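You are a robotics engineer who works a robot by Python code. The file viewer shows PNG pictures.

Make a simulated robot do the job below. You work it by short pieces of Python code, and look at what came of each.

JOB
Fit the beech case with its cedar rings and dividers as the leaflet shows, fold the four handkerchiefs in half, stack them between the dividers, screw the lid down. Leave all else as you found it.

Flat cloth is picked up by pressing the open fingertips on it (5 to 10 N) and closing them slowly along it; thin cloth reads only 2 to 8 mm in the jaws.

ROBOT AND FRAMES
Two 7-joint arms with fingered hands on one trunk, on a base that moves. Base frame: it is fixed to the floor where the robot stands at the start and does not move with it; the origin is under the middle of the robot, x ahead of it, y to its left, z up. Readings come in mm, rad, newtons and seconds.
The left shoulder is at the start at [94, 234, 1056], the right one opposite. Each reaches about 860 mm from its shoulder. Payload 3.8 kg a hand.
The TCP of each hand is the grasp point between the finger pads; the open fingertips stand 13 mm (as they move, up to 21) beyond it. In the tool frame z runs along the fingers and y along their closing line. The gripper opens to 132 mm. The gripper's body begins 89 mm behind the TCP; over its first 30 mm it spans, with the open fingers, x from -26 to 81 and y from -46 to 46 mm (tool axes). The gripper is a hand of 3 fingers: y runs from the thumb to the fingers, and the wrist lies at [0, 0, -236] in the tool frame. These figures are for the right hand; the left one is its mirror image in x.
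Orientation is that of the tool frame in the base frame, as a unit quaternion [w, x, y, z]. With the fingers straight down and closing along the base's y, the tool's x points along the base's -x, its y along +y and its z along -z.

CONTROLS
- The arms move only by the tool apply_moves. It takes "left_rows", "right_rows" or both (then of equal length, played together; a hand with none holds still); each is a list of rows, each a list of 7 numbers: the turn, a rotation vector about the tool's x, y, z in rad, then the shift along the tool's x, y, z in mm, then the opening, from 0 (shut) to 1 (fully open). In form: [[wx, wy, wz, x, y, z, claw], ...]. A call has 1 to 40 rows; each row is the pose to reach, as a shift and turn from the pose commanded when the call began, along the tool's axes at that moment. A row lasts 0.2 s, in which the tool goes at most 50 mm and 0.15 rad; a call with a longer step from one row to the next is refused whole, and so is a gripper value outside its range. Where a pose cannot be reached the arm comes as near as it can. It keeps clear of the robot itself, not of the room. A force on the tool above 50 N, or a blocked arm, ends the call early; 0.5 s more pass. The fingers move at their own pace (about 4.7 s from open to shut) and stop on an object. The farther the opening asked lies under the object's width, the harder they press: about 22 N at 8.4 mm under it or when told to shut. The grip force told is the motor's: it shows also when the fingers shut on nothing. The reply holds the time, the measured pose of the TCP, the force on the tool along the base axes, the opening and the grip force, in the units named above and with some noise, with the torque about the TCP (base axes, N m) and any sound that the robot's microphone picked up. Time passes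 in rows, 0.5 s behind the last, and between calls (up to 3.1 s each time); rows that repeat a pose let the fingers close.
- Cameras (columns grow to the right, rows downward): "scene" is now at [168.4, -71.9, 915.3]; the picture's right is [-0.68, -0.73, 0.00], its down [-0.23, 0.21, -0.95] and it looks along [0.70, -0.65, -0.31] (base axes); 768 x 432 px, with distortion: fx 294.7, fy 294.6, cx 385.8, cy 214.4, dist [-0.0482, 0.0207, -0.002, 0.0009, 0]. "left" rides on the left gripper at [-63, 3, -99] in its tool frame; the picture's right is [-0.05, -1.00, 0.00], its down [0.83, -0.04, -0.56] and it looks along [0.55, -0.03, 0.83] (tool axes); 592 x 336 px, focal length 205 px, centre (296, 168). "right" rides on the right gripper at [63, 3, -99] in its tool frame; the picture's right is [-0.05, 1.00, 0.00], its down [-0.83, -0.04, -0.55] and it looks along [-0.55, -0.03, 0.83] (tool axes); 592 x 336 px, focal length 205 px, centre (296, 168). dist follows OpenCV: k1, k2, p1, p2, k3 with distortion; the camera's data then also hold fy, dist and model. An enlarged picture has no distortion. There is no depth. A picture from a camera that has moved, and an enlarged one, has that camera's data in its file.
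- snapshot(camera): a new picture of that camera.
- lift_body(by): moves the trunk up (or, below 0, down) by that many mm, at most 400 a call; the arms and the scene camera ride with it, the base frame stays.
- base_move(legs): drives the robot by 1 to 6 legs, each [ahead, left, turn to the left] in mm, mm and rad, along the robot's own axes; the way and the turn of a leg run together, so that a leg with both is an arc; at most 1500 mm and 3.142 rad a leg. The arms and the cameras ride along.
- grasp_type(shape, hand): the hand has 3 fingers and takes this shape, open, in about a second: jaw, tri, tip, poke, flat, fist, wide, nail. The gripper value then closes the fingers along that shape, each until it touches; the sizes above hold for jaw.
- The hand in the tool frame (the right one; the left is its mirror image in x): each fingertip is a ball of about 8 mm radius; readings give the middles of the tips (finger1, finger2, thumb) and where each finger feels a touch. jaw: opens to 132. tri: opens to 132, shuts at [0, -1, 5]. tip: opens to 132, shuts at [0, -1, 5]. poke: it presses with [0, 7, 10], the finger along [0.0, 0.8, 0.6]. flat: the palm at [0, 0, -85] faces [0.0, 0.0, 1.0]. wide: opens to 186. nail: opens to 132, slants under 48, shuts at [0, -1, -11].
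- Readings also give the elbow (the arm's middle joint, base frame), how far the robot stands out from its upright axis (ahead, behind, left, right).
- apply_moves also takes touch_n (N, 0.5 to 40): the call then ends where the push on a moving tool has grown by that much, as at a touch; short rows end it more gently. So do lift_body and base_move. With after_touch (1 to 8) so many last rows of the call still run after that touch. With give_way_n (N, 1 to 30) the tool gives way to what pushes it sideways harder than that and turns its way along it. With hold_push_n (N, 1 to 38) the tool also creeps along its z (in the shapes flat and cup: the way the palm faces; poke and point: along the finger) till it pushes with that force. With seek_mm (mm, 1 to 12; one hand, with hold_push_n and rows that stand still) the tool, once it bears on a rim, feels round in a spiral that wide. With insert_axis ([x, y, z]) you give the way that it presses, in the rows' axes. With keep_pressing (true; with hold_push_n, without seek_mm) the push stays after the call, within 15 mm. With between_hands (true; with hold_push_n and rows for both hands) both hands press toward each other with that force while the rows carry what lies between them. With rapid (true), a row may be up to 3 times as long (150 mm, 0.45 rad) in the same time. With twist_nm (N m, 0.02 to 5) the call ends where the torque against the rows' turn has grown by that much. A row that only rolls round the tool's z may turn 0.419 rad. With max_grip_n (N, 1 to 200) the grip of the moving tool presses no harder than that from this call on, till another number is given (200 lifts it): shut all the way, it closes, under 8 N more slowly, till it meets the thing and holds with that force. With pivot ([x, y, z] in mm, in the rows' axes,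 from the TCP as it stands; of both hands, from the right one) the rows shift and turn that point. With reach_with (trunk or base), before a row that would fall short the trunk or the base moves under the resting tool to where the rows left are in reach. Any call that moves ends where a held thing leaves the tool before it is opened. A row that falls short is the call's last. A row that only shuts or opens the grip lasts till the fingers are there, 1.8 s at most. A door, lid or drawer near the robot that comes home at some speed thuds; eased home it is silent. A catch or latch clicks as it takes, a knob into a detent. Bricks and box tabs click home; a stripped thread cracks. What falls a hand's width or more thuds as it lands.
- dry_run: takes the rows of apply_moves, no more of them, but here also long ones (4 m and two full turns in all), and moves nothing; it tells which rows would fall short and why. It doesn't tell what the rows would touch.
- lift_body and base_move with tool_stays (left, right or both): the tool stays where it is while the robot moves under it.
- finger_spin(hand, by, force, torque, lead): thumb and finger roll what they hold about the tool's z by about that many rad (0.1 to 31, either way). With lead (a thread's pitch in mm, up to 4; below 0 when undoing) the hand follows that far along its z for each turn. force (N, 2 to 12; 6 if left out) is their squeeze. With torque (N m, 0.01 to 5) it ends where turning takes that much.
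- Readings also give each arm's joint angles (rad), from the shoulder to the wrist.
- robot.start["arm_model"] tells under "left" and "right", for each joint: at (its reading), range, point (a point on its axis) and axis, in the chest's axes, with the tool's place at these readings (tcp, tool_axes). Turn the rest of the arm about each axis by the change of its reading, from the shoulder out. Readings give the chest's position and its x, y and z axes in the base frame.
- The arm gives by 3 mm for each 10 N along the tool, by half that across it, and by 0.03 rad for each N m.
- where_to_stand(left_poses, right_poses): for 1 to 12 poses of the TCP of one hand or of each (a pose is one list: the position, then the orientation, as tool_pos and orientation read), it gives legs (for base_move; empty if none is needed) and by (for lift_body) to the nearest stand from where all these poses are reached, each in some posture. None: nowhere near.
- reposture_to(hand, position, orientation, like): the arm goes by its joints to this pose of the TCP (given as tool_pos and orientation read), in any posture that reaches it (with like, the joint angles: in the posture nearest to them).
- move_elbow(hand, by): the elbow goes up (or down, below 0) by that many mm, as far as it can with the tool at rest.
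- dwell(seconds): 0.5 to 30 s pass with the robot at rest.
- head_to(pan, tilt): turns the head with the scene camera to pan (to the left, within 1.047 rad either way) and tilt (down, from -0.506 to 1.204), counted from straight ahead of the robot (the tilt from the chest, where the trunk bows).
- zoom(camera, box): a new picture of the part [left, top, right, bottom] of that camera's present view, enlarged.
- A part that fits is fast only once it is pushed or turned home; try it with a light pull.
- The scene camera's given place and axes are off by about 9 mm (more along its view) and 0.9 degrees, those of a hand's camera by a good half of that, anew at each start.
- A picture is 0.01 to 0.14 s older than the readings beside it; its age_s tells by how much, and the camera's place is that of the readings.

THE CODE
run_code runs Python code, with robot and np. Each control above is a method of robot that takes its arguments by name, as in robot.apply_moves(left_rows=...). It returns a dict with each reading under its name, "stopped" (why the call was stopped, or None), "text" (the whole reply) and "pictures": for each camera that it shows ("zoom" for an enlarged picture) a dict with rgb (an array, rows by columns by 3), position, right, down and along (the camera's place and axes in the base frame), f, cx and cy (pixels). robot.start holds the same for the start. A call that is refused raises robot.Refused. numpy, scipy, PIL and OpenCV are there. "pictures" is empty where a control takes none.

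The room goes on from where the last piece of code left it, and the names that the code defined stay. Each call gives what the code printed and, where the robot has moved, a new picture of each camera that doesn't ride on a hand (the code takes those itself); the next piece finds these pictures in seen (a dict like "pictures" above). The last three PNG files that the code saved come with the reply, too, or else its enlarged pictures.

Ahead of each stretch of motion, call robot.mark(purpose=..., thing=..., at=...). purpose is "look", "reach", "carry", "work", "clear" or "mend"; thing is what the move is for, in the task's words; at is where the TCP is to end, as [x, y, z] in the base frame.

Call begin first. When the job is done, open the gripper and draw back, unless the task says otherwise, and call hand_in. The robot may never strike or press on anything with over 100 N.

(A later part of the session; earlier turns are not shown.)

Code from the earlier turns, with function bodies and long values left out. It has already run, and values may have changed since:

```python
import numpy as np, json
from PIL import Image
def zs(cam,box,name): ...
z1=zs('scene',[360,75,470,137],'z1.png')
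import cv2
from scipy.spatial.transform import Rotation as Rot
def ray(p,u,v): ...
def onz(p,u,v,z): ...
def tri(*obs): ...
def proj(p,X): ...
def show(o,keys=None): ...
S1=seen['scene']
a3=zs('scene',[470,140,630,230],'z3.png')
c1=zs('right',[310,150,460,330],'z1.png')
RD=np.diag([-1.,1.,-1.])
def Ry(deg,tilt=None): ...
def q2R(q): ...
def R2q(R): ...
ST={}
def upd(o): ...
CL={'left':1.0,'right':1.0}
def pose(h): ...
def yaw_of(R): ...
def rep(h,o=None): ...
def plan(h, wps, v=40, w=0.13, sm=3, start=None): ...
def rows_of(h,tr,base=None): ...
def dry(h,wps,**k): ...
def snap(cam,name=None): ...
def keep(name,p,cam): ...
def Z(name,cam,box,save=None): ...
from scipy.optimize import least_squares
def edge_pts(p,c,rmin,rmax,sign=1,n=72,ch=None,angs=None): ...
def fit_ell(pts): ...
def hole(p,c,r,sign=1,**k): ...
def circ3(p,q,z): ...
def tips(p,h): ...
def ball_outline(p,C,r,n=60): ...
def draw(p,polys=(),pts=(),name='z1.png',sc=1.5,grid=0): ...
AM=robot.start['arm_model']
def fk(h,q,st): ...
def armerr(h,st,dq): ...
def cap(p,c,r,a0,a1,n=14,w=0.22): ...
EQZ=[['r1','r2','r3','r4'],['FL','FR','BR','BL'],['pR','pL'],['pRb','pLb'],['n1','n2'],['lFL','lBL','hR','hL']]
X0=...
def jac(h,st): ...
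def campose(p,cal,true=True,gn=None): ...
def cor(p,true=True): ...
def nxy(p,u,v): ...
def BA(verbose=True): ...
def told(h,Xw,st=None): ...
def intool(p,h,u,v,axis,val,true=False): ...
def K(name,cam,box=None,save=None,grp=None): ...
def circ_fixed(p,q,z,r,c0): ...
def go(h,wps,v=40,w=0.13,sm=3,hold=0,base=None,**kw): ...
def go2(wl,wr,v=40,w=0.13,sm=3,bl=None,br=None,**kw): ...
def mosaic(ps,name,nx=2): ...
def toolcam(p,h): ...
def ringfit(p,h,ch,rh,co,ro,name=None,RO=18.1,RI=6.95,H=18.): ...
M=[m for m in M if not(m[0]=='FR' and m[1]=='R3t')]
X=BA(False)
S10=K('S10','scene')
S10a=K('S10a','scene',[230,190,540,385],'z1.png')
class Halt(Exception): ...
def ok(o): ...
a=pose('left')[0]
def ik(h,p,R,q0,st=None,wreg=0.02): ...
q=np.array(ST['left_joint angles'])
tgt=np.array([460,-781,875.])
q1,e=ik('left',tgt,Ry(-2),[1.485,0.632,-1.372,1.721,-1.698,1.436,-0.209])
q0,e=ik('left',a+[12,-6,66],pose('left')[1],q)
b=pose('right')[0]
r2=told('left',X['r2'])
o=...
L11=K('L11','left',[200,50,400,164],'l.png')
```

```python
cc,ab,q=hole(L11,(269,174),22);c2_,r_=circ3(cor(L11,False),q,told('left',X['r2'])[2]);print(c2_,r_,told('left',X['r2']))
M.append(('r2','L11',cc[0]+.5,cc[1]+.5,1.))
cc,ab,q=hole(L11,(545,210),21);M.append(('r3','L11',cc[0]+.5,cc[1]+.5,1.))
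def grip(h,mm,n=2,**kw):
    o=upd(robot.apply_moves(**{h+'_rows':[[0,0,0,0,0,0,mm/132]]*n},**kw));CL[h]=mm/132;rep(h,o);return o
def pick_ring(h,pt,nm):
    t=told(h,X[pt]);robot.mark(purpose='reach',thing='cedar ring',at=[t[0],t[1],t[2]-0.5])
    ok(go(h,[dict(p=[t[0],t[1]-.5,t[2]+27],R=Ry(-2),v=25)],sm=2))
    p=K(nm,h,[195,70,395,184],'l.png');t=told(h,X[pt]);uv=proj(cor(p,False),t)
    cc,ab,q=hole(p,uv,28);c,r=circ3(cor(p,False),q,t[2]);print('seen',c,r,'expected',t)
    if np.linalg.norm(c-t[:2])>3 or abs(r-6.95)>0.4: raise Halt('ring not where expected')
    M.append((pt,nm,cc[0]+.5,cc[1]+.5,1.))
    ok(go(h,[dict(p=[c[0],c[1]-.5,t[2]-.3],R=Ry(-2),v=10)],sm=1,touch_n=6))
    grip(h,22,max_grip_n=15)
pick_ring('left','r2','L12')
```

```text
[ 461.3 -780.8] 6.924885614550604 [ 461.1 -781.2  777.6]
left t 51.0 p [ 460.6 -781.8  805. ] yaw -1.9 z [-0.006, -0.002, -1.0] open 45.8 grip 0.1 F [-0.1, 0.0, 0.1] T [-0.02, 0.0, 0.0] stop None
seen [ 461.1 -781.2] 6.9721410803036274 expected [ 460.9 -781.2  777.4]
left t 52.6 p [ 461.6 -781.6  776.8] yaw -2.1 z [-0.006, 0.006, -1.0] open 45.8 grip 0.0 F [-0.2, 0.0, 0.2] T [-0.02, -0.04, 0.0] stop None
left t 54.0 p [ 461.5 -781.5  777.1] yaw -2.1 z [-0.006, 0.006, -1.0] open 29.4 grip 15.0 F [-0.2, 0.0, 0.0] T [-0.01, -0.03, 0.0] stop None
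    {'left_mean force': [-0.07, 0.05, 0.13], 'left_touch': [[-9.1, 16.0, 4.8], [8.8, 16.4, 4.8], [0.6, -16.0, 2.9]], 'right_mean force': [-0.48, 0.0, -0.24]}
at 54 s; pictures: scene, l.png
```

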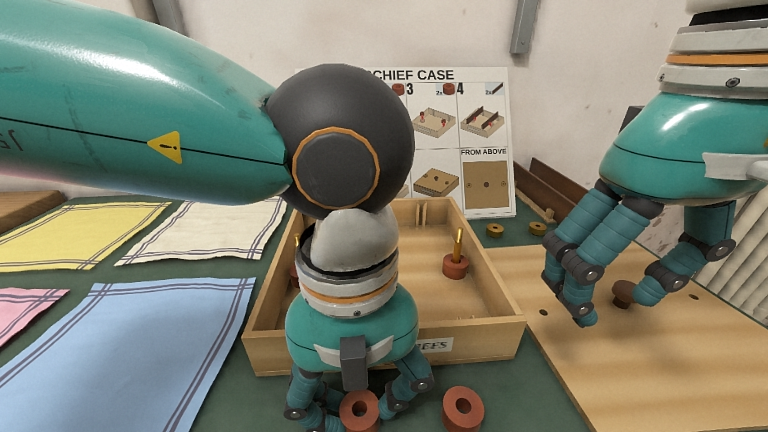

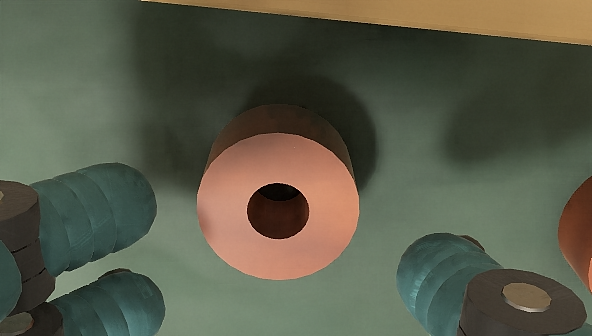

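```python
X0['pL2']=[653.7,-720.1,844];X0['pR2']=[635.4,-936.6,844];X0['FL2']=[516.8,-679.1,822];X0['FR2']=[493.2,-953.9,822];X0['BL2']=[795.7,-700.6,822]
EQZ[1]+=['FL2','FR2','BL2'];EQZ[2]+=['pL2','pR2']
M+=[('pL2','S10a',288/1.5,147/1.5,1.5),('pR2','S10a',824/1.5,126/1.5,1.5),('FL2','S10a',98/1.5,492/1.5,1.5),('FR2','S10a',1047/1.5,436/1.5,1.5),('BL2','S10a',285/1.5,39/1.5,1.5),
 ('hL','S10a',1103/1.5,407/1.5,1),('n1','S10a',939/1.5,124/1.5,1),('n2','S10a',1082/1.5,119/1.5,1)]
pL=told('left',X0['pL2']);r3=told('right',X['r3']);a=pose('left')[0];b=pose('right')[0]
robot.mark(purpose='carry',thing='cedar ring onto the left post',at=[pL[0],pL[1],920])
o=ok(go2([dict(p=a+[0,0,85],v=28),dict(p=[pL[0],pL[1],920],R=Ry(94))],[dict(p=b,n=9),dict(p=[r3[0],r3[1],872],R=Ry(-2),v=22)]))
L13=K('L13','left');L13a=K('L13a','left',[200,80,380,195]);L13b=K('L13b','left',[244,75,344,132]);R13=K('R13','right',[200,50,400,164]);mosaic([L13,L13a,L13b,R13],'z1.png')
print(proj(cor(L13b),X0['pL2']),proj(cor(R13),X['r3']))
```

```text
left t 58.1 p [ 653.8 -716.3  921.7] yaw 94.1 z [0.011, 0.0, -1.0] open 29.0 grip 15.3 F [-0.2, 0.1, 0.0] T [-0.04, -0.02, -0.01] stop None
right t 58.1 p [ 445.  -877.4  872.1] yaw -2.4 z [-0.0, -0.002, -1.0] open 45.8 grip 0.1 F [-0.2, 0.2, 0.1] T [-0.03, -0.04, 0.01] stop None
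    {'left_touch': [[-8.9, 15.2, 5.1], [8.1, 16.1, 5.4], [0.2, -16.4, 2.5]]}
[282.3 237.6] [297.7 174.7]
at 58 s; pictures: scene, z1.png
```

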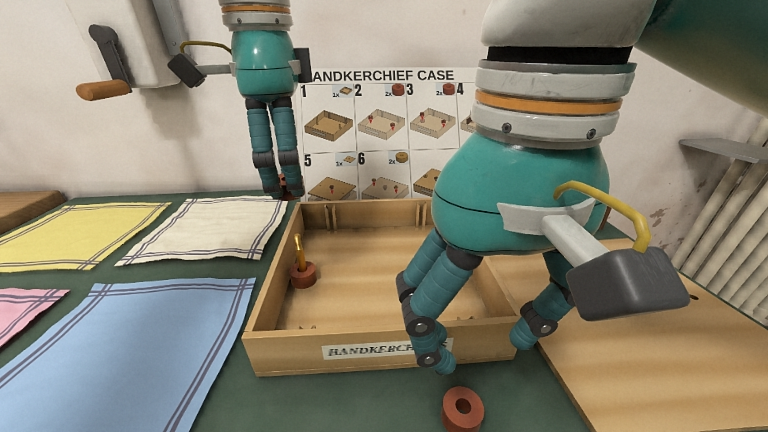

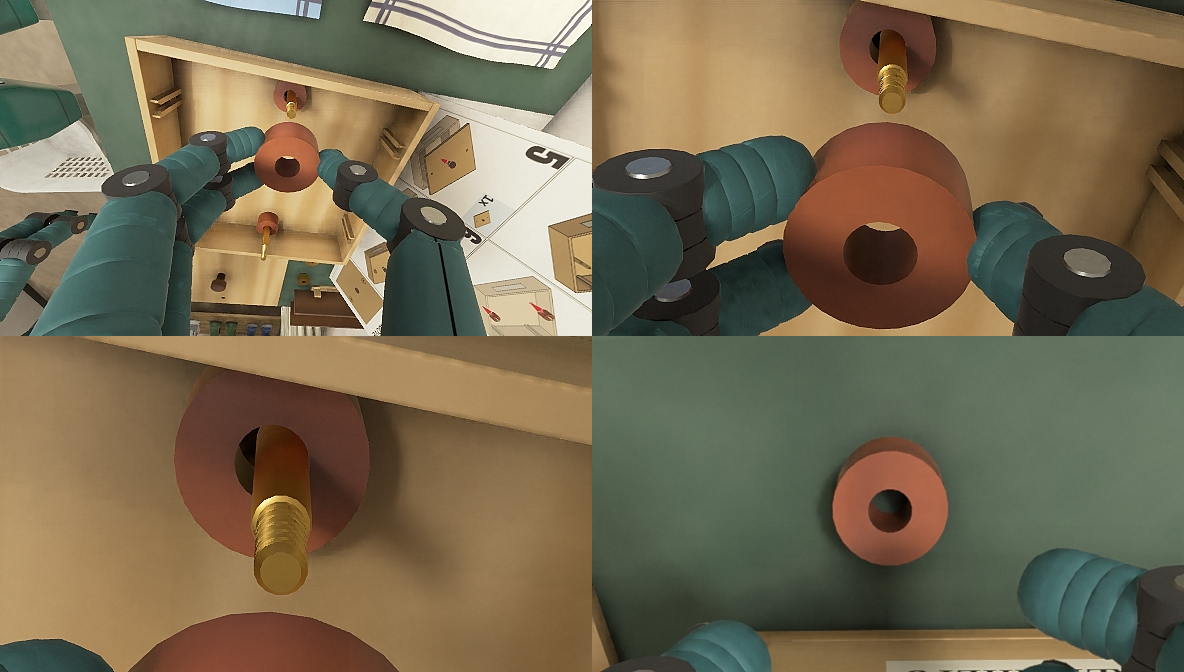

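```python
M.append(('pL2','L13b',281,237,2));M.append(('r3','R13',298,175,1.))
cl,nl=ringfit(L13a,'left',(288,253),34,None,None)
zt=told('left',X0['pL2'])[2];PL=onz(cor(L13b,False),281,237,zt);gl=PL-Ry(94)@(cl+nl*14);print(PL,gl)
t=told('right',X['r3'])
robot.mark(purpose='carry',thing='cedar ring onto the left post',at=[gl[0],gl[1],801])
o=ok(go2([dict(p=gl+[0,0,30],R=Ry(94),v=20),dict(p=gl+[0,0,10],v=10)],[dict(p=[t[0],t[1]-.5,t[2]+27],R=Ry(-2),v=20)],sm=2))
p=K('R14','right',[195,70,395,184],'r.png');t=told('right',X['r3']);uv=proj(cor(p,False),t)
cc,ab,q=hole(p,uv,28);c,r=circ3(cor(p,False),q,t[2]);print('seen',c,r,'expected',t)
if np.linalg.norm(c-t[:2])>3 or abs(r-6.95)>0.4: raise Halt('ring not where expected')
M.append(('r3','R14',cc[0]+.5,cc[1]+.5,1.))
zl=zt-76.5+18+(cl+nl*18)[2]+0.5
o=go2([dict(p=[gl[0],gl[1],zl],R=Ry(94),v=5)],[dict(p=[c[0],c[1]-.5,t[2]-.3],R=Ry(-2),v=4)],sm=1,touch_n=5)
L15=K('L15','left',[200,60,380,195]);R15=K('R15','right',[200,100,400,214]);mosaic([L15,R15],'z1.png')
```

```text
left ring top [-0.2  0.7 -2.5] tilt deg [-1.5 -1.3] bottom [-0.6  0.3 15.5]
[ 654.7 -715.6  843.4] [ 655.2 -716.1  854.9]
left t 59.6 p [ 655.3 -716.   864.2] yaw 94.0 z [-0.006, -0.0, -1.0] open 29.0 grip 14.8 F [0.0, 0.0, 0.2] T [-0.02, 0.01, 0.0] stop None
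right t 59.6 p [ 445.8 -876.7  803.8] yaw -1.8 z [-0.002, 0.0, -1.0] open 45.8 grip 0.1 F [-0.4, -0.1, 0.0] T [0.02, -0.06, 0.0] stop None
    {'left_touch': [[-8.6, 15.6, 5.4], [8.3, 16.1, 4.7], [-0.5, -16.4, 3.2]]}
seen [ 445.6 -876.9] 6.916755361628205 expected [ 445.7 -877.1  777.1]
left t 63.1 p [ 655.  -716.4  805.9] yaw 93.9 z [0.0, -0.003, -1.0] open 29.0 grip 15.5 F [-0.1, 0.3, 1.4] T [-0.04, 0.04, 0.01] stop stopped in row 14 (left hand): the force on the tool changed by as much as was asked; the commanded pose now lies on the row's line, as far along as the tool got
right t 63.1 p [ 445.6 -877.3  776.8] yaw -1.8 z [-0.002, 0.0, -1.0] open 45.8 grip 0.0 F [-0.5, -0.1, 0.0] T [0.04, -0.09, 0.0] stop stopped in row 14 (left hand): the force on the tool changed by as much as was asked; the commanded pose now lies on the row's line, as far along as the tool got
    {'left_touch': [[-9.1, 16.3, 4.7], [8.2, 16.1, 5.2], [0.3, -15.0, 3.2]], 'stopped in row 14 (left hand)': "the force on the tool changed by as much as was asked; the commanded pose now lies on the row's line, as far along as the tool got"}
at 63 s; pictures: scene, r.png, z1.png
```

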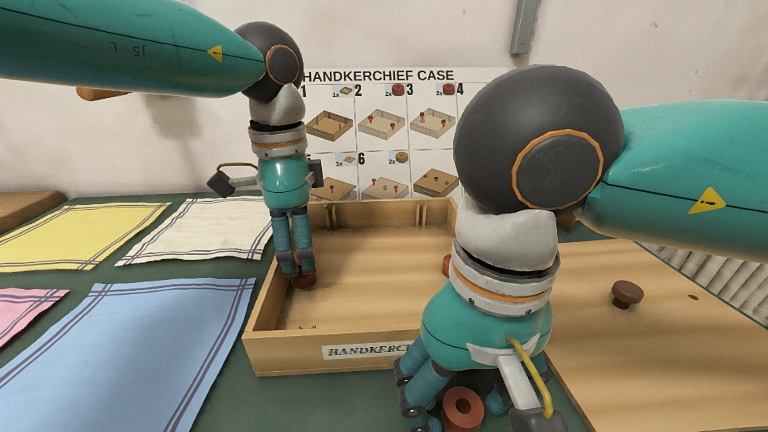

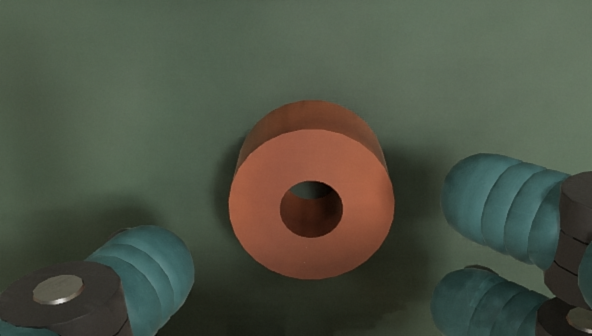

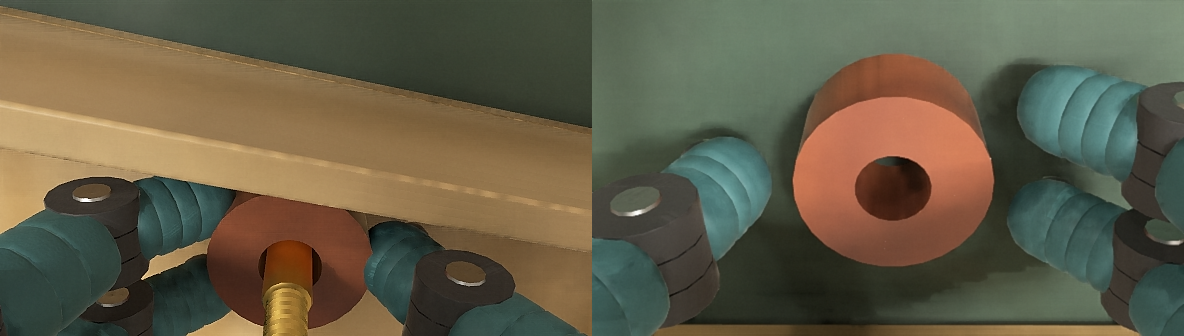

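```python
robot.mark(purpose='reach',thing='last cedar ring',at=ST['right_tool_pos'])
o=ok(upd(robot.apply_moves(left_rows=[[0,0,0,0,0,0,40/132]]*2,right_rows=[[0,0,0,0,0,0,22/132]]*2,max_grip_n=15)));CL['left']=40/132;CL['right']=22/132;rep('left');rep('right',o)
if not 27<ST['right_opening']<33: raise Halt('grip')
a=pose('left')[0];b=pose('right')[0];pR=told('right',X0['pR2'])
robot.mark(purpose='carry',thing='cedar ring onto the right post',at=[pR[0]+2,pR[1]+2,924])
o=ok(go2([dict(p=a+[0,0,85],v=22),dict(p=[540,-590,945],R=Ry(90))],[dict(p=b+[0,0,85],v=28),dict(p=[pR[0]+2,pR[1]+2,924],R=Ry(76),w=0.107)]))
R16=K('R16','right');R16a=K('R16a','right',[210,75,390,190]);R16b=K('R16b','right',[250,70,350,127]);S16=K('S16','scene',[260,215,360,300]);mosaic([R16,R16a,R16b,S16],'z1.png')
print(proj(cor(R16b),X0['pR2']))
```

```text
left t 64.5 p [ 655.2 -716.4  805.6] yaw 93.9 z [0.0, -0.003, -1.0] open 40.6 grip 0.2 F [-0.1, -0.1, 0.1] T [0.0, -0.01, 0.01] stop None
right t 64.5 p [ 446.  -877.5  777.2] yaw -1.8 z [-0.002, 0.0, -1.0] open 29.4 grip 15.0 F [-0.3, 0.1, -0.3] T [0.0, -0.06, 0.0] stop None
    {'left_mean force': [-0.16, 0.03, 0.54], 'right_mean force': [-0.35, -0.08, 0.05], 'right_touch': [[7.2, 17.2, 4.7], [-9.4, 17.3, 3.9], [0.3, -15.0, 3.2]]}
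left t 68.7 p [ 540.1 -589.9  945.2] yaw 90.2 z [-0.003, -0.0, -1.0] open 40.9 grip 0.0 F [0.1, -0.1, -0.1] T [0.0, 0.02, -0.01] stop None
right t 68.7 p [ 636.2 -934.8  924. ] yaw 76.2 z [0.0, 0.003, -1.0] open 28.7 grip 15.2 F [-0.1, -0.3, -0.4] T [0.05, -0.02, 0.0] stop None
    {'right_touch': [[8.4, 17.2, 4.7], [-8.7, 17.9, 5.1], [0.7, -14.3, 4.7]]}
[296.1 238.3]
at 69 s; pictures: scene, z1.png
```

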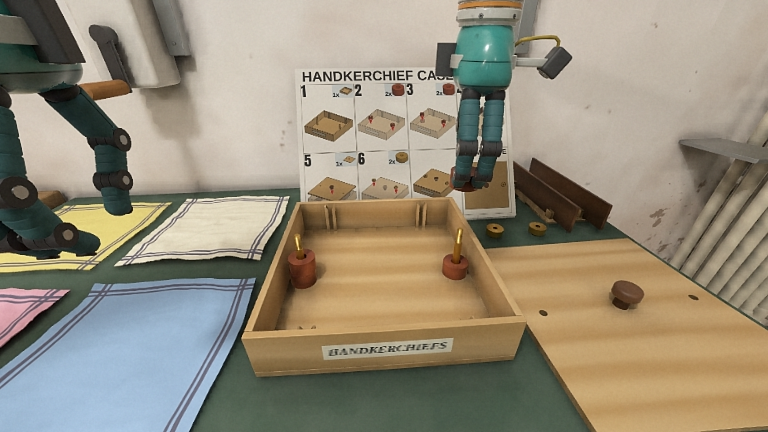

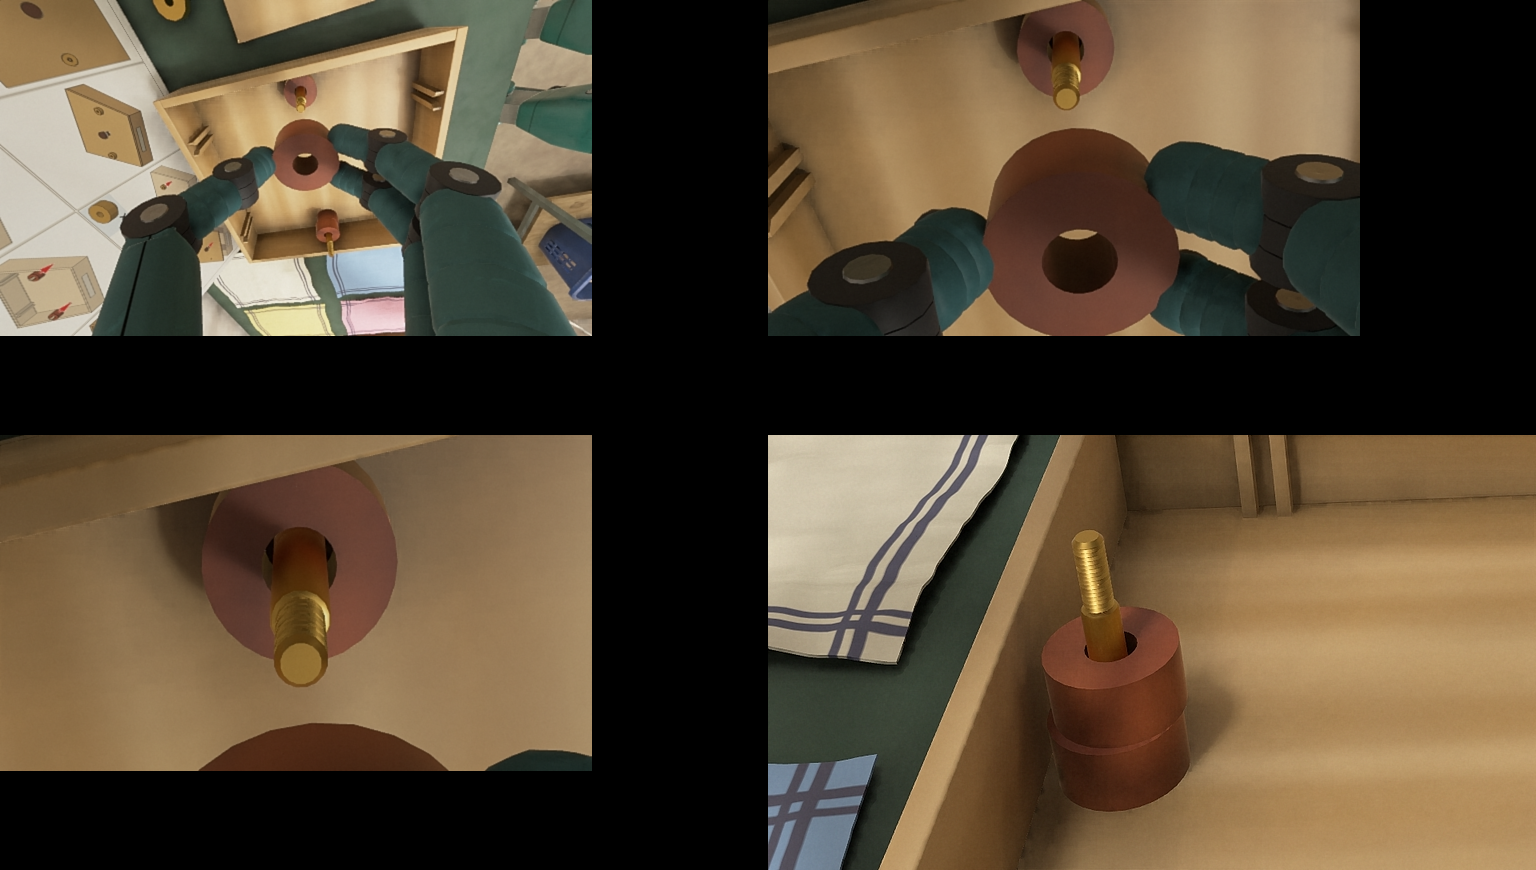

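```python
R16c=K('R16c','right',[140,85,260,175]);R16d=K('R16d','right',[370,20,490,120]);R16e=K('R16e','right',[210,200,370,290])
S16a=K('S16a','scene',[290,190,460,240]);S16b=K('S16b','scene',[235,300,535,380])
L16=K('L16','left')
M.append(('pR2','R16b',301,230,2));M.append(('pL2','S16',1088-768,538-435,2))
cr,nr=ringfit(R16a,'right',(312,261),34,None,None,H=19.5)
zt=told('right',X0['pR2'])[2];PR=onz(cor(R16b,False),301,230,zt);gr=PR-Ry(76)@(cr+nr*14);print(PR,gr)
robot.mark(purpose='carry',thing='cedar ring onto the right post',at=[gr[0],gr[1],804])
ok(go('right',[dict(p=gr+[0,0,30],R=Ry(76),v=20),dict(p=gr+[0,0,10],v=10)],sm=2))
zr=zt-76.5+20+(cr+nr*20)[2]+1
o=go('right',[dict(p=[gr[0],gr[1],zr],R=Ry(76),v=5)],sm=1,touch_n=5);print(zr)
R17=K('R17','right',[210,55,390,190]);mosaic([R16c,R16d,R16e,R17],'z1.png');mosaic([S16a,S16b],'z2.png',1);Image.fromarray(L16['rgb']).save('l.png')
```

```text
right ring top [ 0.5  3.4 -0.9] tilt deg [ 1.  -0.3] bottom [ 0.8  3.3 18.6]
[ 633.2 -938.6  842. ] [ 636.6 -938.7  855.1]
right t 70.1 p [ 636.4 -938.6  865.1] yaw 75.7 z [-0.001, -0.006, -1.0] open 28.7 grip 15.1 F [-0.4, 0.1, 0.1] T [-0.01, -0.06, 0.01] stop None
    {'right_touch': [[7.9, 17.0, 5.0], [-8.7, 17.3, 5.4], [0.9, -14.7, 4.0]]}
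right t 73.0 p [ 636.1 -939.1  805.6] yaw 76.2 z [0.0, 0.003, -1.0] open 28.7 grip 14.7 F [0.0, -0.1, -0.1] T [0.02, -0.01, 0.0] stop None
    {'right_touch': [[7.5, 17.2, 4.9], [-9.3, 16.7, 5.1], [0.6, -15.1, 4.3]]}
805.5872598483107
at 73 s; pictures: scene, z1.png, z2.png, l.png
```

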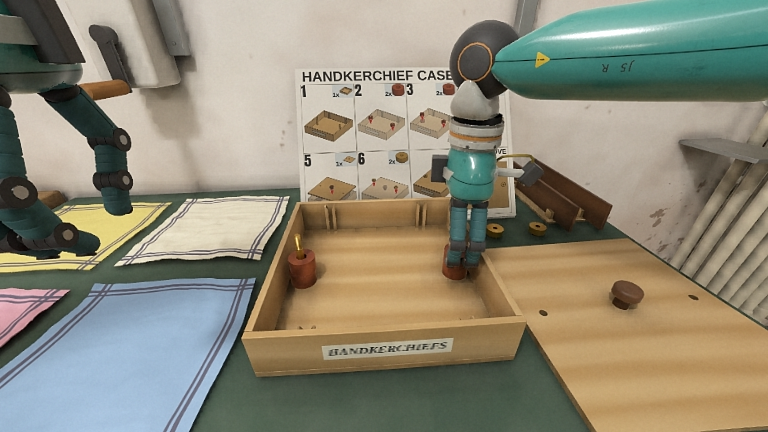

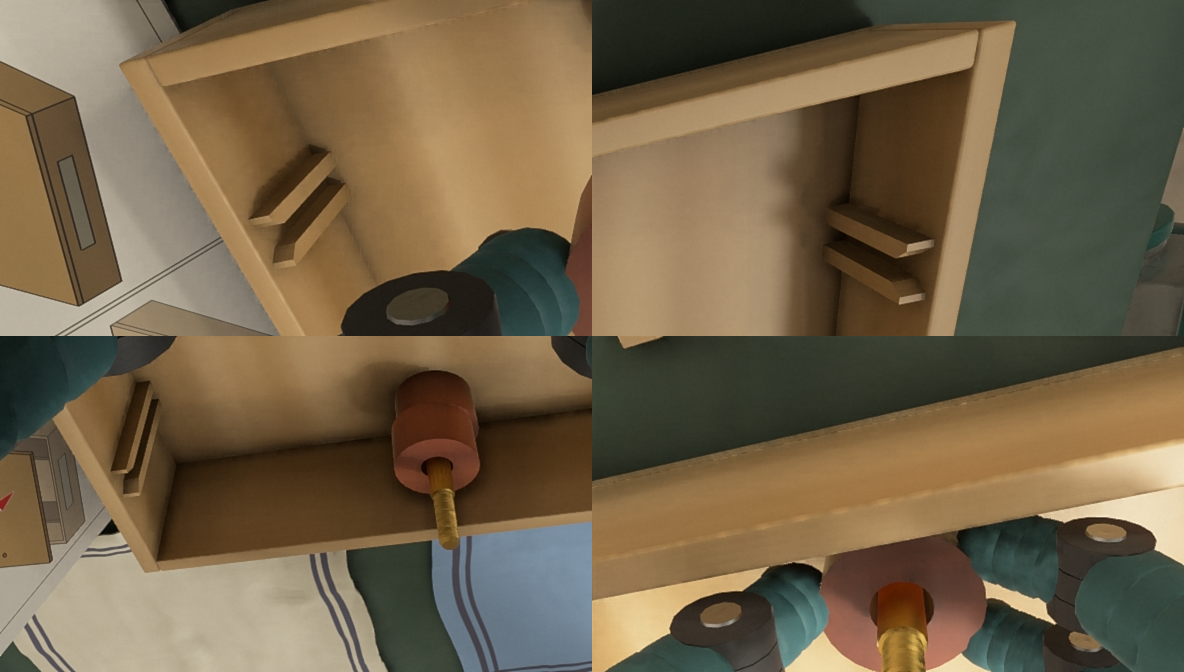

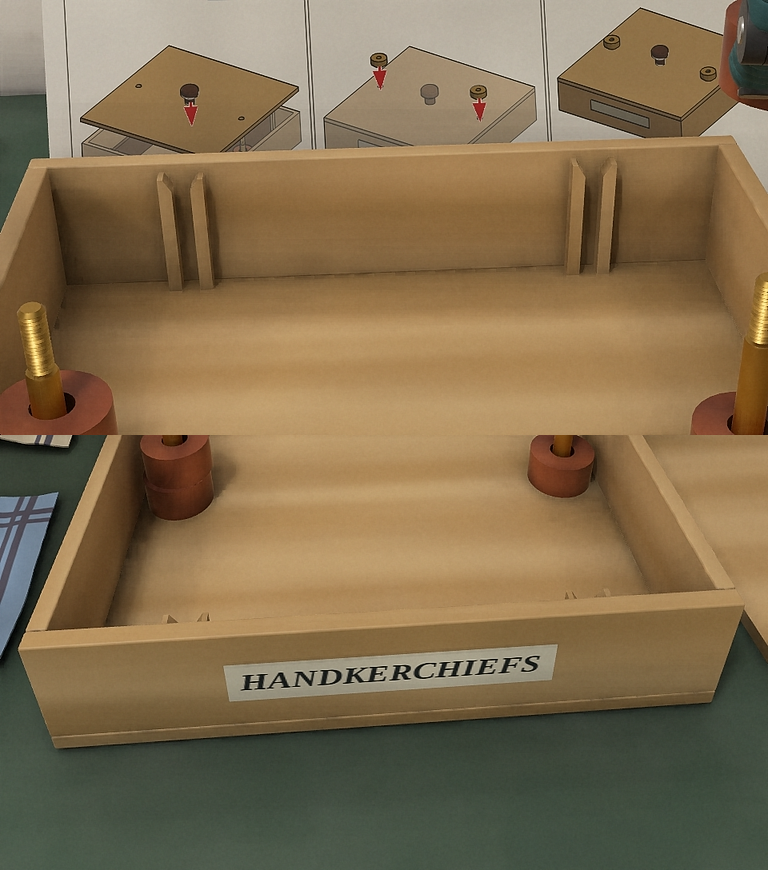

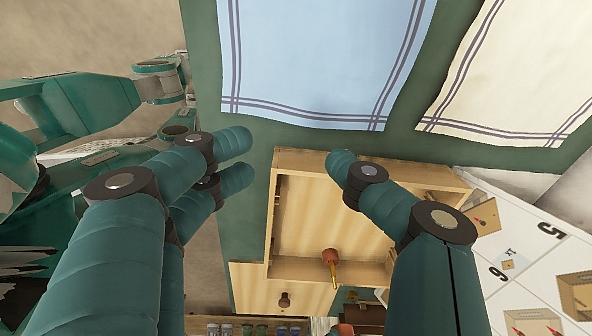

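```python
S17=K('S17','scene',[500,145,630,240],'z1.png')
Image.fromarray(cv2.resize(c1['rgb'][190:336,160:320],None,fx=4,fy=4,interpolation=cv2.INTER_CUBIC)).save('z2.png')
L17=K('L17','left',[0,20,260,260],'z3.png')
```

```text
at 73 s; pictures: z1.png, z2.png, z3.png
```

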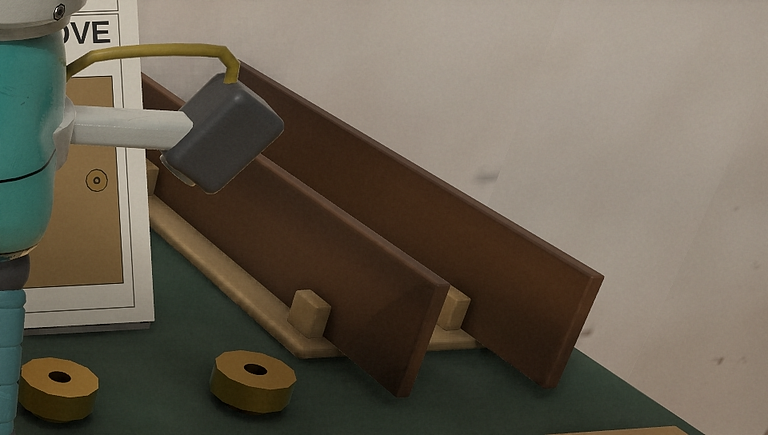

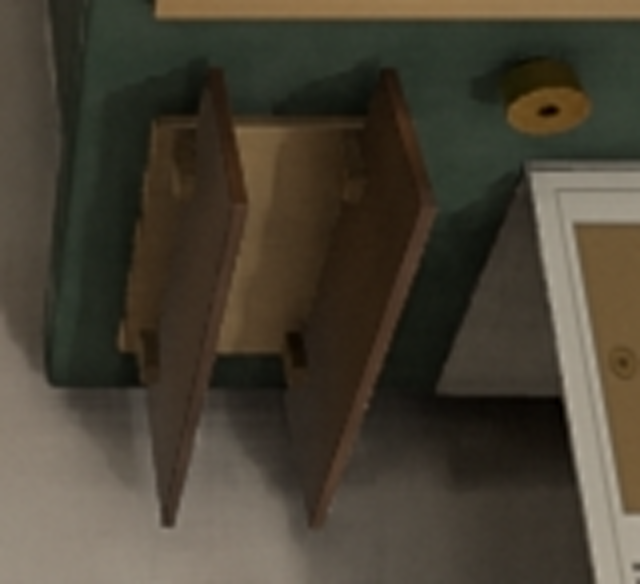

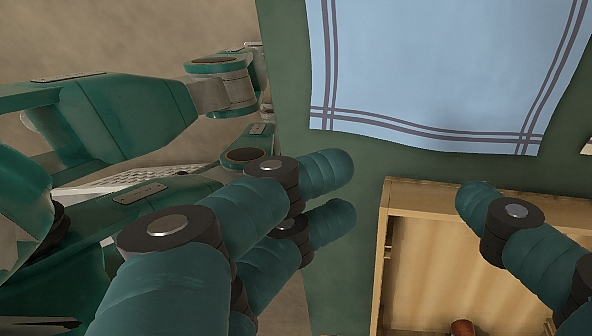

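```python
c1p=lambda u,v:(160+u/4,190+v/4)
D={}
D['Atn']=tri((cor(a3),470,255),(cor(S17),443,285),(cor(c1),*c1p(429,207)))
D['Abn']=tri((cor(a3),434,371),(cor(S17),403,396),(cor(c1),*c1p(389,70)))
D['Btn']=tri((cor(a3),616,249),(cor(S17),599,275),(cor(c1),*c1p(240,205)))
D['Bbn']=tri((cor(a3),576,358),(cor(S17),551,388),(cor(c1),*c1p(216,68)))
D['Btf']=tri((cor(a3),283,60),(cor(c1),*c1p(168,526)))
for k,v in D.items():print(k,v)
print('Atf',onz(cor(c1),*c1p(316,528),D['Atn'][0][2]),'Btf',onz(cor(c1),*c1p(168,526),D['Btn'][0][2]))
print('leaflet BR',onz(cor(a3),204,306,760),'top R',tri((cor(S1),506,69),(cor(S10),508,67),(cor(z1),612,67)) if 'cam' in z1 else '')
z1['cam']='scene';z1['grp']='S0'
print('leaflet TR',tri((cor(S1),506,69),(cor(z1),611,67)),'TL',tri((cor(S1),312,69),(cor(z1),20,13)))
print('table edge',onz(cor(L17),260,0,759),onz(cor(L17),283,160,759),onz(cor(L17),315,330,759), onz(cor(c1),*c1p(48,385),759))
for y in(-610,-650,-690):
    for n,uv in dict(knee=(250,75),thigh=(130,78),belly=(52,175)).items():
        o_,d_=ray(cor(L17),*uv);print(n,o_+d_*(y-o_[1])/d_[1],end=' ')
    print()
print(tri((cor(L17),216,62),(cor(L13),40,8)))
```

```text
Atn (array([  709.1, -1186.2,   817. ]), [0.2, 0.6, 0.4])
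Abn (array([  708.3, -1186.2,   765.4]), [2.7, 0.7, 2.0])
Btn (array([  705.3, -1250.4,   817.2]), [0.3, 0.2, 0.1])
Bbn (array([  704.1, -1249.8,   766.5]), [1.0, 0.4, 1.1])
Btf (array([  964.7, -1262.7,   816.6]), [0.2, 0.2])
Atf [  968.7 -1198.7   817. ] Btf [  963.8 -1262.8   817.2]
leaflet BR [  783.9 -1123.8   760. ] top R 
leaflet TR (array([  930.3, -1130.9,  1022.7]), [1.1, 1.1]) TL (array([ 951.3, -708.8, 1023.7]), [0.4, 0.4])
table edge [ 417.6 -528.6  759. ] [ 407.1 -667.3  759. ] [ 396.5 -975.1  759. ] [  968.  -1309.8   759. ]
knee [ 325.3 -610.   625.2] thigh [ 211.9 -610.   678. ] belly [ 355.7 -610.   907. ] 
knee [ 215.9 -650.   414.4] thigh [  44.9 -650.   494.1] belly [ 261.8 -650.   839.5] 
knee [ 106.5 -690.   203.6] thigh [-122.1 -690.   310.2] belly [ 167.9 -690.   771.9] 
(array([ 218.6, -644.9,  547. ]), [38.2, 38.2])
at 73 s; pictures: none, as the robot has not moved
```

```python
def Rp(yaw,pitch=0,roll=0):
    return Rot.from_euler('z',yaw,degrees=True).as_matrix()@Rot.from_euler('y',-pitch,degrees=True).as_matrix()@Rot.from_euler('x',roll,degrees=True).as_matrix()@RD
def chk(h,wps,**k):
    tr=plan(h,wps,**k)
    if len(tr)>40: tr=[tr[int(i)] for i in np.linspace(0,len(tr)-1,40)]
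    t=robot.dry_run(**{h+'_rows':rows_of(h,tr,k.get('start'))})['text']
    if 'every row is in reach' not in t: raise Halt(t)
b=pose('right')[0];a=pose('left')[0]
wr=[dict(p=b+[0,0,88],v=22),dict(p=[700,-1112,900],R=Rp(-2.75,15),o=30)]
wl=[dict(p=[480,-450,945],v=20)]
chk('right',wr);chk('left',wl)
robot.mark(purpose='clear',thing='cedar ring',at=(b+[0,0,88]).tolist())
ok(grip('right',40,1))
robot.mark(purpose='reach',thing='first divider',at=[786,-1190,900])
o=ok(go2(wl,wr))
assert pose('right')[0][2]>890 and pose('left')[0][2]>930
o=ok(upd(robot.base_move(legs=[[86,-80,0]])));rep('left');rep('right',o);show(o,['robot','joint a','chest'])
R18=K('R18','right',None,'r.png');S18=K('S18','scene')
```

```text
right t 74.3 p [ 636.2 -939.   806. ] yaw 76.2 z [0.0, 0.003, -1.0] open 39.5 grip 0.2 F [-0.3, -0.3, 0.0] T [0.07, -0.05, 0.0] stop None
    {'left_mean force': [0.08, -0.18, -0.11], 'right_mean force': [-0.22, -0.15, 0.05]}
left t 78.3 p [ 480.6 -449.6  945. ] yaw 90.2 z [-0.006, -0.0, -1.0] open 40.9 grip 0.1 F [0.1, 0.1, -0.2] T [-0.04, 0.02, 0.0] stop None
right t 78.3 p [  699.2 -1112.4   899.3] yaw -2.9 z [0.261, -0.015, -0.965] open 29.7 grip 0.1 F [-0.6, 0.0, 0.0] T [0.02, -0.1, 0.01] stop None
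left t 80.2 p [ 565.9 -530.6  945.3] yaw 90.1 z [0.003, 0.0, -1.0] open 40.9 grip 0.0 F [-0.1, 0.1, -0.3] T [-0.03, -0.01, 0.0] stop None
right t 80.2 p [  784.7 -1193.2   899.7] yaw -2.8 z [0.261, -0.014, -0.965] open 29.7 grip 0.0 F [-0.9, 0.0, -0.4] T [0.01, -0.16, 0.0] stop None
left_joint angles [1.201, 1.536, -1.079, 2.138, -1.522, 1.429, 0.897]
right_joint angles [1.082, 1.025, -0.784, 1.396, -1.97, 1.426, 2.136]
robot x, y, heading [194.9, -849.6, -0.005]
chest position [183.6, -850.6, 1179.7]
chest axes [[0.9893, -0.001, -0.1456], [0.0009, 1.0, -0.0003], [0.1456, 0.0002, 0.9893]]
at 80 s; pictures: scene, r.png
```

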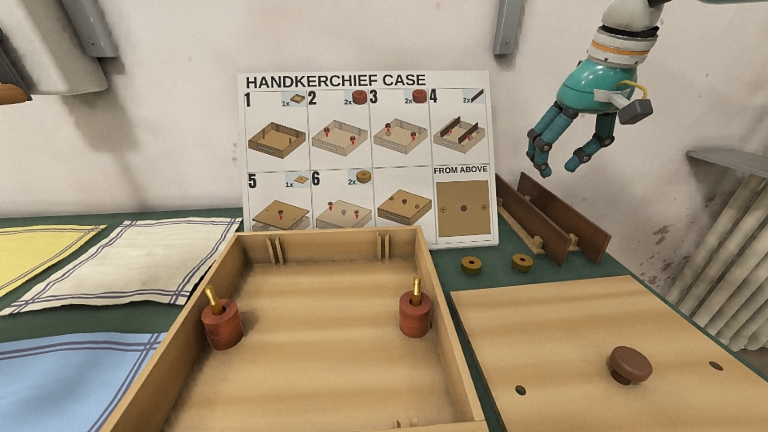

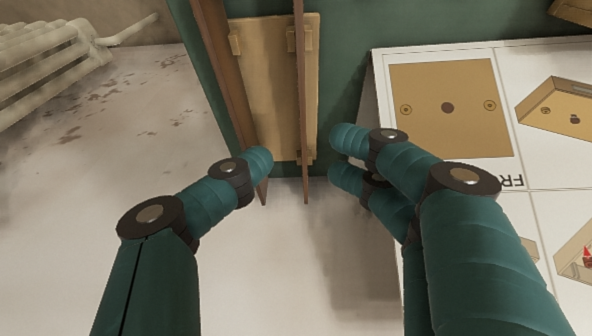

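```python
R18a=K('R18a','right',[220,0,370,100]);R18b=K('R18b','right',[230,130,350,215]);S18a=K('S18a','scene',[480,165,630,275]);S18b=K('S18b','scene',[190,215,450,360])
mosaic([R18a,R18b],'z1.png');Image.fromarray(S18a['rgb']).save('z2.png')
At=[np.array([709.1,-1186.2,817]),np.array([968.7,-1198.7,817])]
ln=np.array([At[0]*(1-f)+At[1]*f for f in np.linspace(0.05,1,10)])
print([proj(cor(R18a),x) for x in ln[:4]],proj(cor(R18b),ln[-1]),proj(cor(S18a),At[0]),proj(cor(S18a),At[1]))
draw(S18b,pts=[proj(cor(S18b),X0[n]) for n in('pL2','pR2','BL2')],name='z3.png',sc=1.5)
```

```text
[array([302.6, -70.3]), array([310.2, 113.7]), array([315.7, 250. ]), array([320., 355.])] [359.8 292.2] [442.7 289.6] [142.6  32.1]
at 80 s; pictures: z1.png, z2.png, z3.png
```

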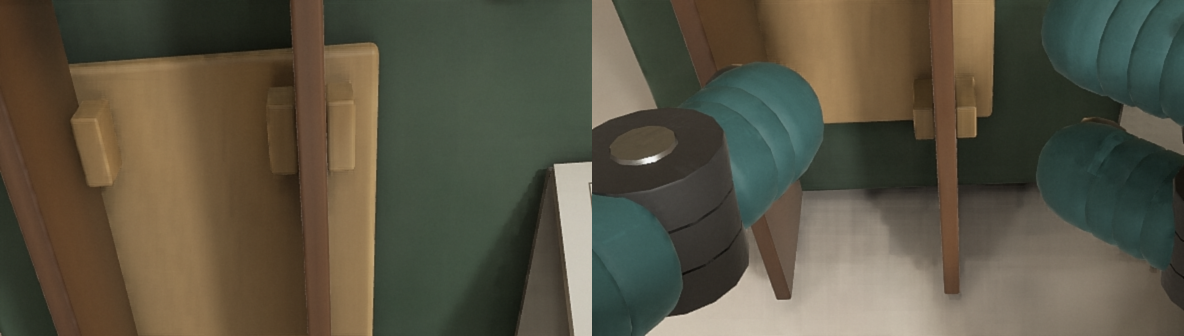

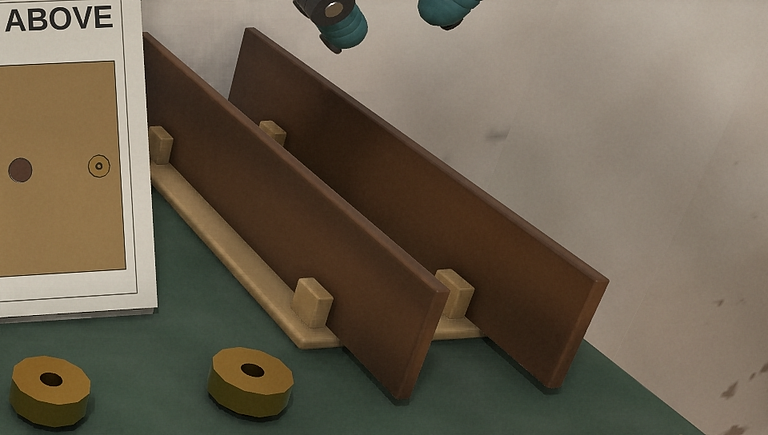

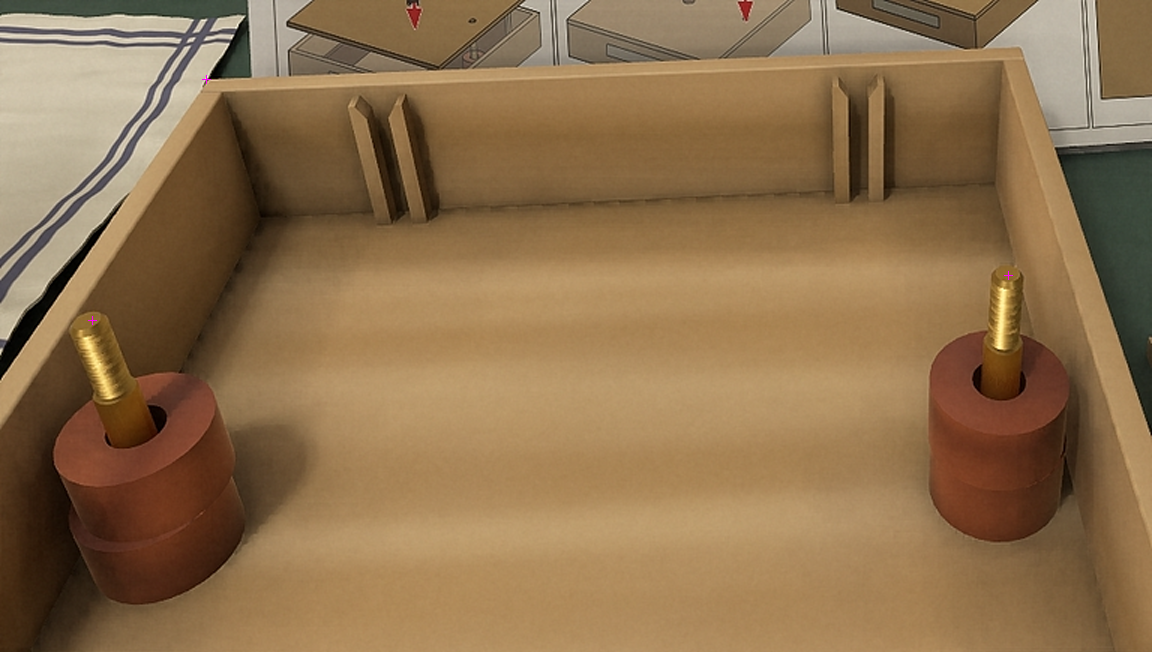

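```python
s=1/1.5
M+=[('Atn','a3',470,255,2),('Atn','S17',443,285,2),('Atn','c1',*c1p(429,207),1.2),('Atn','S18a',442,291,2),
('Btn','a3',616,249,2),('Btn','S17',599,275,2),('Btn','c1',*c1p(240,205),1.2),('Btn','S18a',603,280,2),
('Btf','a3',283,60,2),('Btf','c1',*c1p(168,526),1.2),('Btf','S18a',249,28,2),('Btf','R18b',784-592,298,1.5),('Atf','R18b',952-592,293,1.5),('Atf','c1',*c1p(316,528),1.2),
('n1','S18a',51,379,1.5),('n2','S18a',252,370,1.5),
('pL2','S18b',88*s,321*s,1.5),('pR2','S18b',1008*s,274*s,1.5),('BL2','S18b',208*s,80*s,1.5),('BR2','S18b',1020*s,47*s,1.5),
('BR2','R16c',120,65,2),('FR2','R16d',1016-592,21,2),('BL2','R16e',145,572-336,2),('pL2','R16e',449,543-336,2),
('BL2','S16a',31,159,2),('BR2','S16a',732,137,2),('pL2','S16a',32,309,2),('FL2','S16b',19,646-435,1.5),('FR2','S16b',743,605-435,1.5),
('sBL','S18b',401.5*s,222.5*s,1.5),('sBR','S18b',860*s,202*s,1.5),('sBL','S16a',192,289,2),('sBR','S16a',588,273.5,2),('sBR','R16c',338,168,3),('sFR','R16d',235,227,3)]
X0.update(Atn=[709,-1186,817],Btn=[705,-1250,817],Btf=[964,-1263,817],Atf=[969,-1199,817],BR2=[772,-975,822],sBL=[775,-757,767],sBR=[762,-917,767],sFR=[514,-897,767])
EQZ[1]+=['BR2'];EQZ[3]+=['sBL','sBR','sFR'];EQZ.append(['Atn','Btn','Btf','Atf'])
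X=BA()
def caseframe(FL,FR,BL,BR):
    c=(FL+FR+BL+BR)/4;ey=(FL+BL-FR-BR)/2;ex=(BL+BR-FL-FR)/2
    yaw=(np.arctan2(ex[1],ex[0])+np.arctan2(-ey[0],ey[1]))/2
    print('centre',c,'yaw %.2f'%np.degrees(yaw),'size',round(np.linalg.norm(ex),1),round(np.linalg.norm(ey),1));return c,yaw
c0_,y0_=caseframe(X['FL'],X['FR'],X['BL'],X['BR']);CC,CY=caseframe(X['FL2'],X['FR2'],X['BL2'],X['BR2'])
def tocase(P): return Rot.from_euler('z',-CY).apply(np.array(P)-[CC[0],CC[1],0])
def fromcase(P): return Rot.from_euler('z',CY).apply(np.array(P,float))+[CC[0],CC[1],0]
for n in('pL2','pR2','sBL','sBR','sFR'):print(n,tocase(X[n]))
print('rib tips',[tocase(onz(cor(R16d),*uv,z)) for uv in((328,243),(319,297)) for z in(814,817)])
print('inner',tocase(onz(cor(R16d),974-592,67,822)),tocase(onz(cor(R16c),163,85,822)))
print('len',np.linalg.norm(X['Atf']-X['Atn']),np.linalg.norm(X['Btf']-X['Btn']))
```

```text
cost 42.2 602
scene [-0.99, 0.16, 0.14] [ 1.   0.9 -0.4] sd [0.1, 0.11, 0.09] [1.  1.3 0.9]
left [0.01, 0.08, 0.1] [ 3.5 -0.7  3.6] sd [0.19, 0.18, 0.16] [0.5 0.5 0.6]
right [0.18, -0.57, -0.15] [-0.5  0.2  6.7] sd [0.13, 0.15, 0.15] [0.5 0.4 0.5]
qleft [0.06, -0.32, 0.13, 0.08, 0.09, -0.11, 0.06]
qright [0.25, -0.1, 0.07, -0.05, -0.06, 0.09, 0.14]
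rad [7.9 8.9]
Atf [  968.9 -1199.    817.4] [2.8 1.3 1.4]
Atn [  708.7 -1185.9   817.4] [1.8 1.4 1.4]
BL [ 785.2 -693.9  822.2] [1.6 1.3 1.2]
BL2 [ 794.9 -702.   822.3] [1.5 1.3 1.2]
BR [ 770.2 -969.8  822.3] [1.4 1.  1.2]
BR2 [ 771.9 -977.2  822.3] [1.5 1.  1.2]
Btf [  965.1 -1262.4   817.4] [2.6 1.4 1.4]
Btn [  705.7 -1250.6   817.4] [1.8 1.5 1.4]
FL [ 505.  -680.3  822.3] [0.8 0.9 1.2]
FL2 [ 517.1 -679.6  822.3] [1.1 1.1 1.2]
FR [ 491.5 -955.8  822.3] [1.  0.8 1.2]
FR2 [ 493.5 -954.6  822.2] [1.1 0.8 1.2]
hL [  543.6 -1022.6   766.9] [1.4 1.1 1.2]
hR [  533.8 -1239.2   767. ] [1.4 1.4 1.2]
lBL [  681.7 -1000.1   766.9] [2.4 1.4 1.2]
lFL [ 404.9 -986.7  766.9] [1.1 0.9 1.2]
n1 [  731.4 -1049.4   774.6] [1.5 1.  1.4]
n2 [  724.4 -1129.9   774.6] [1.5 1.2 1.4]
pL [ 643.3 -716.1  844.4] [0.9 0.9 1.2]
pL2 [ 653.1 -720.4  844.4] [1.  1.  1.2]
pLb [ 643.3 -716.1  768.2] [0.9 0.9 1.3]
pLs [ 643.3 -716.1  822.1] [0.9 0.9 1.4]
pR [ 632.5 -933.5  844.4] [1.  0.8 1.2]
pR2 [ 635.4 -936.8  844.4] [1.  0.8 1.2]
pRb [ 632.5 -933.6  768.2] [1.  0.8 1.3]
pRs [ 632.5 -933.5  822.1] [1.  0.8 1.4]
r1 [ 468.7 -707.5  778.8] [0.9 0.8 1.1]
r1b [ 471.9 -677.5  778.8] [1.  0.9 1.1]
r2 [ 459.1 -784.8  778.8] [0.9 0.7 1.1]
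r3 [ 447.5 -876.4  778.8] [0.9 0.7 1.1]
r4 [ 455.7 -947.8  778.8] [1.  0.7 1.1]
sBL [ 777.  -758.6  768.2] [1.7 1.2 1.3]
sBR [ 763.6 -919.4  768.2] [1.5 1.  1.3]
sFR [ 511.7 -900.1  768.2] [1.5 1.4 1.3]
[('n1', 'c1', array([ 2.4, -1. ])), ('BL2', 'S10a', array([1. , 0.1])), ('sBR', 'R16c', array([0. , 1.1])), ('L2t', 2, array([0.5, 0.9, 0.2])), ('L0', 2, array([-0.7, -0.6,  1. ])), ('R0', 2, array([ 0.1, -0.7, -1. ]))]
centre [ 638.  -825.   822.3] yaw -2.89 size 279.7 276.1
centre [ 644.3 -828.4  822.3] yaw -4.74 size 279.1 276.1
pL2 [ -0.2 108.3 844.4]
pR2 [   0.  -108.8  844.4]
sBL [126.4  80.4 768.2]
sBR [126.3 -80.9 768.2]
sFR [-126.3  -82.4  768.2]
rib tips [array([-131.3,  -87.2,  814. ]), array([-129.5,  -88.3,  817. ]), array([-131.2,  -71.4,  814. ]), array([-129.4,  -72.7,  817. ])]
inner [-132.4 -130.8  822. ] [ 131.5 -130.7  822. ]
len 260.48244672007274 259.6668971029904
at 80 s; pictures: none, as the robot has not moved
```

```python
def div_grasp(tn,tf):
    a_=told('right',X[tn]);b_=told('right',X[tf]);d=(b_-a_);d[2]=0;d/=np.linalg.norm(d);yaw=np.degrees(np.arctan2(d[1],d[0]))
    R=Rp(yaw,15);tip=(a_+b_)/2-45*d+[0,0,-13];return tip-R@np.array([0,-0.5,4.5]),R
g,Rg=div_grasp('Atn','Atf');print(g,yaw_of(Rg))
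robot.mark(purpose='reach',thing='first divider',at=g.tolist())
chk('right',[dict(p=g,R=Rg)])
ok(go('right',[dict(p=g+[0,0,32],R=Rg,v=22)],sm=2))
R19=K('R19','right');ln=lambda tn,tf:[X[tn]*(1-f)+X[tf]*f for f in np.linspace(0.15,1,12)]
R19a=K('R19a','right',[180,60,420,260]);draw(R19a,pts=[proj(cor(R19a),x) for x in ln('Atn','Atf')],name='r.png')
```

```text
[  791.  -1190.9   806.2] -2.8074928181964296
right t 81.5 p [  791.7 -1191.5   838.4] yaw -2.9 z [0.261, -0.015, -0.965] open 29.7 grip 0.0 F [-1.0, 0.0, 0.0] T [0.02, -0.16, 0.0] stop None
at 82 s; pictures: scene, r.png
```

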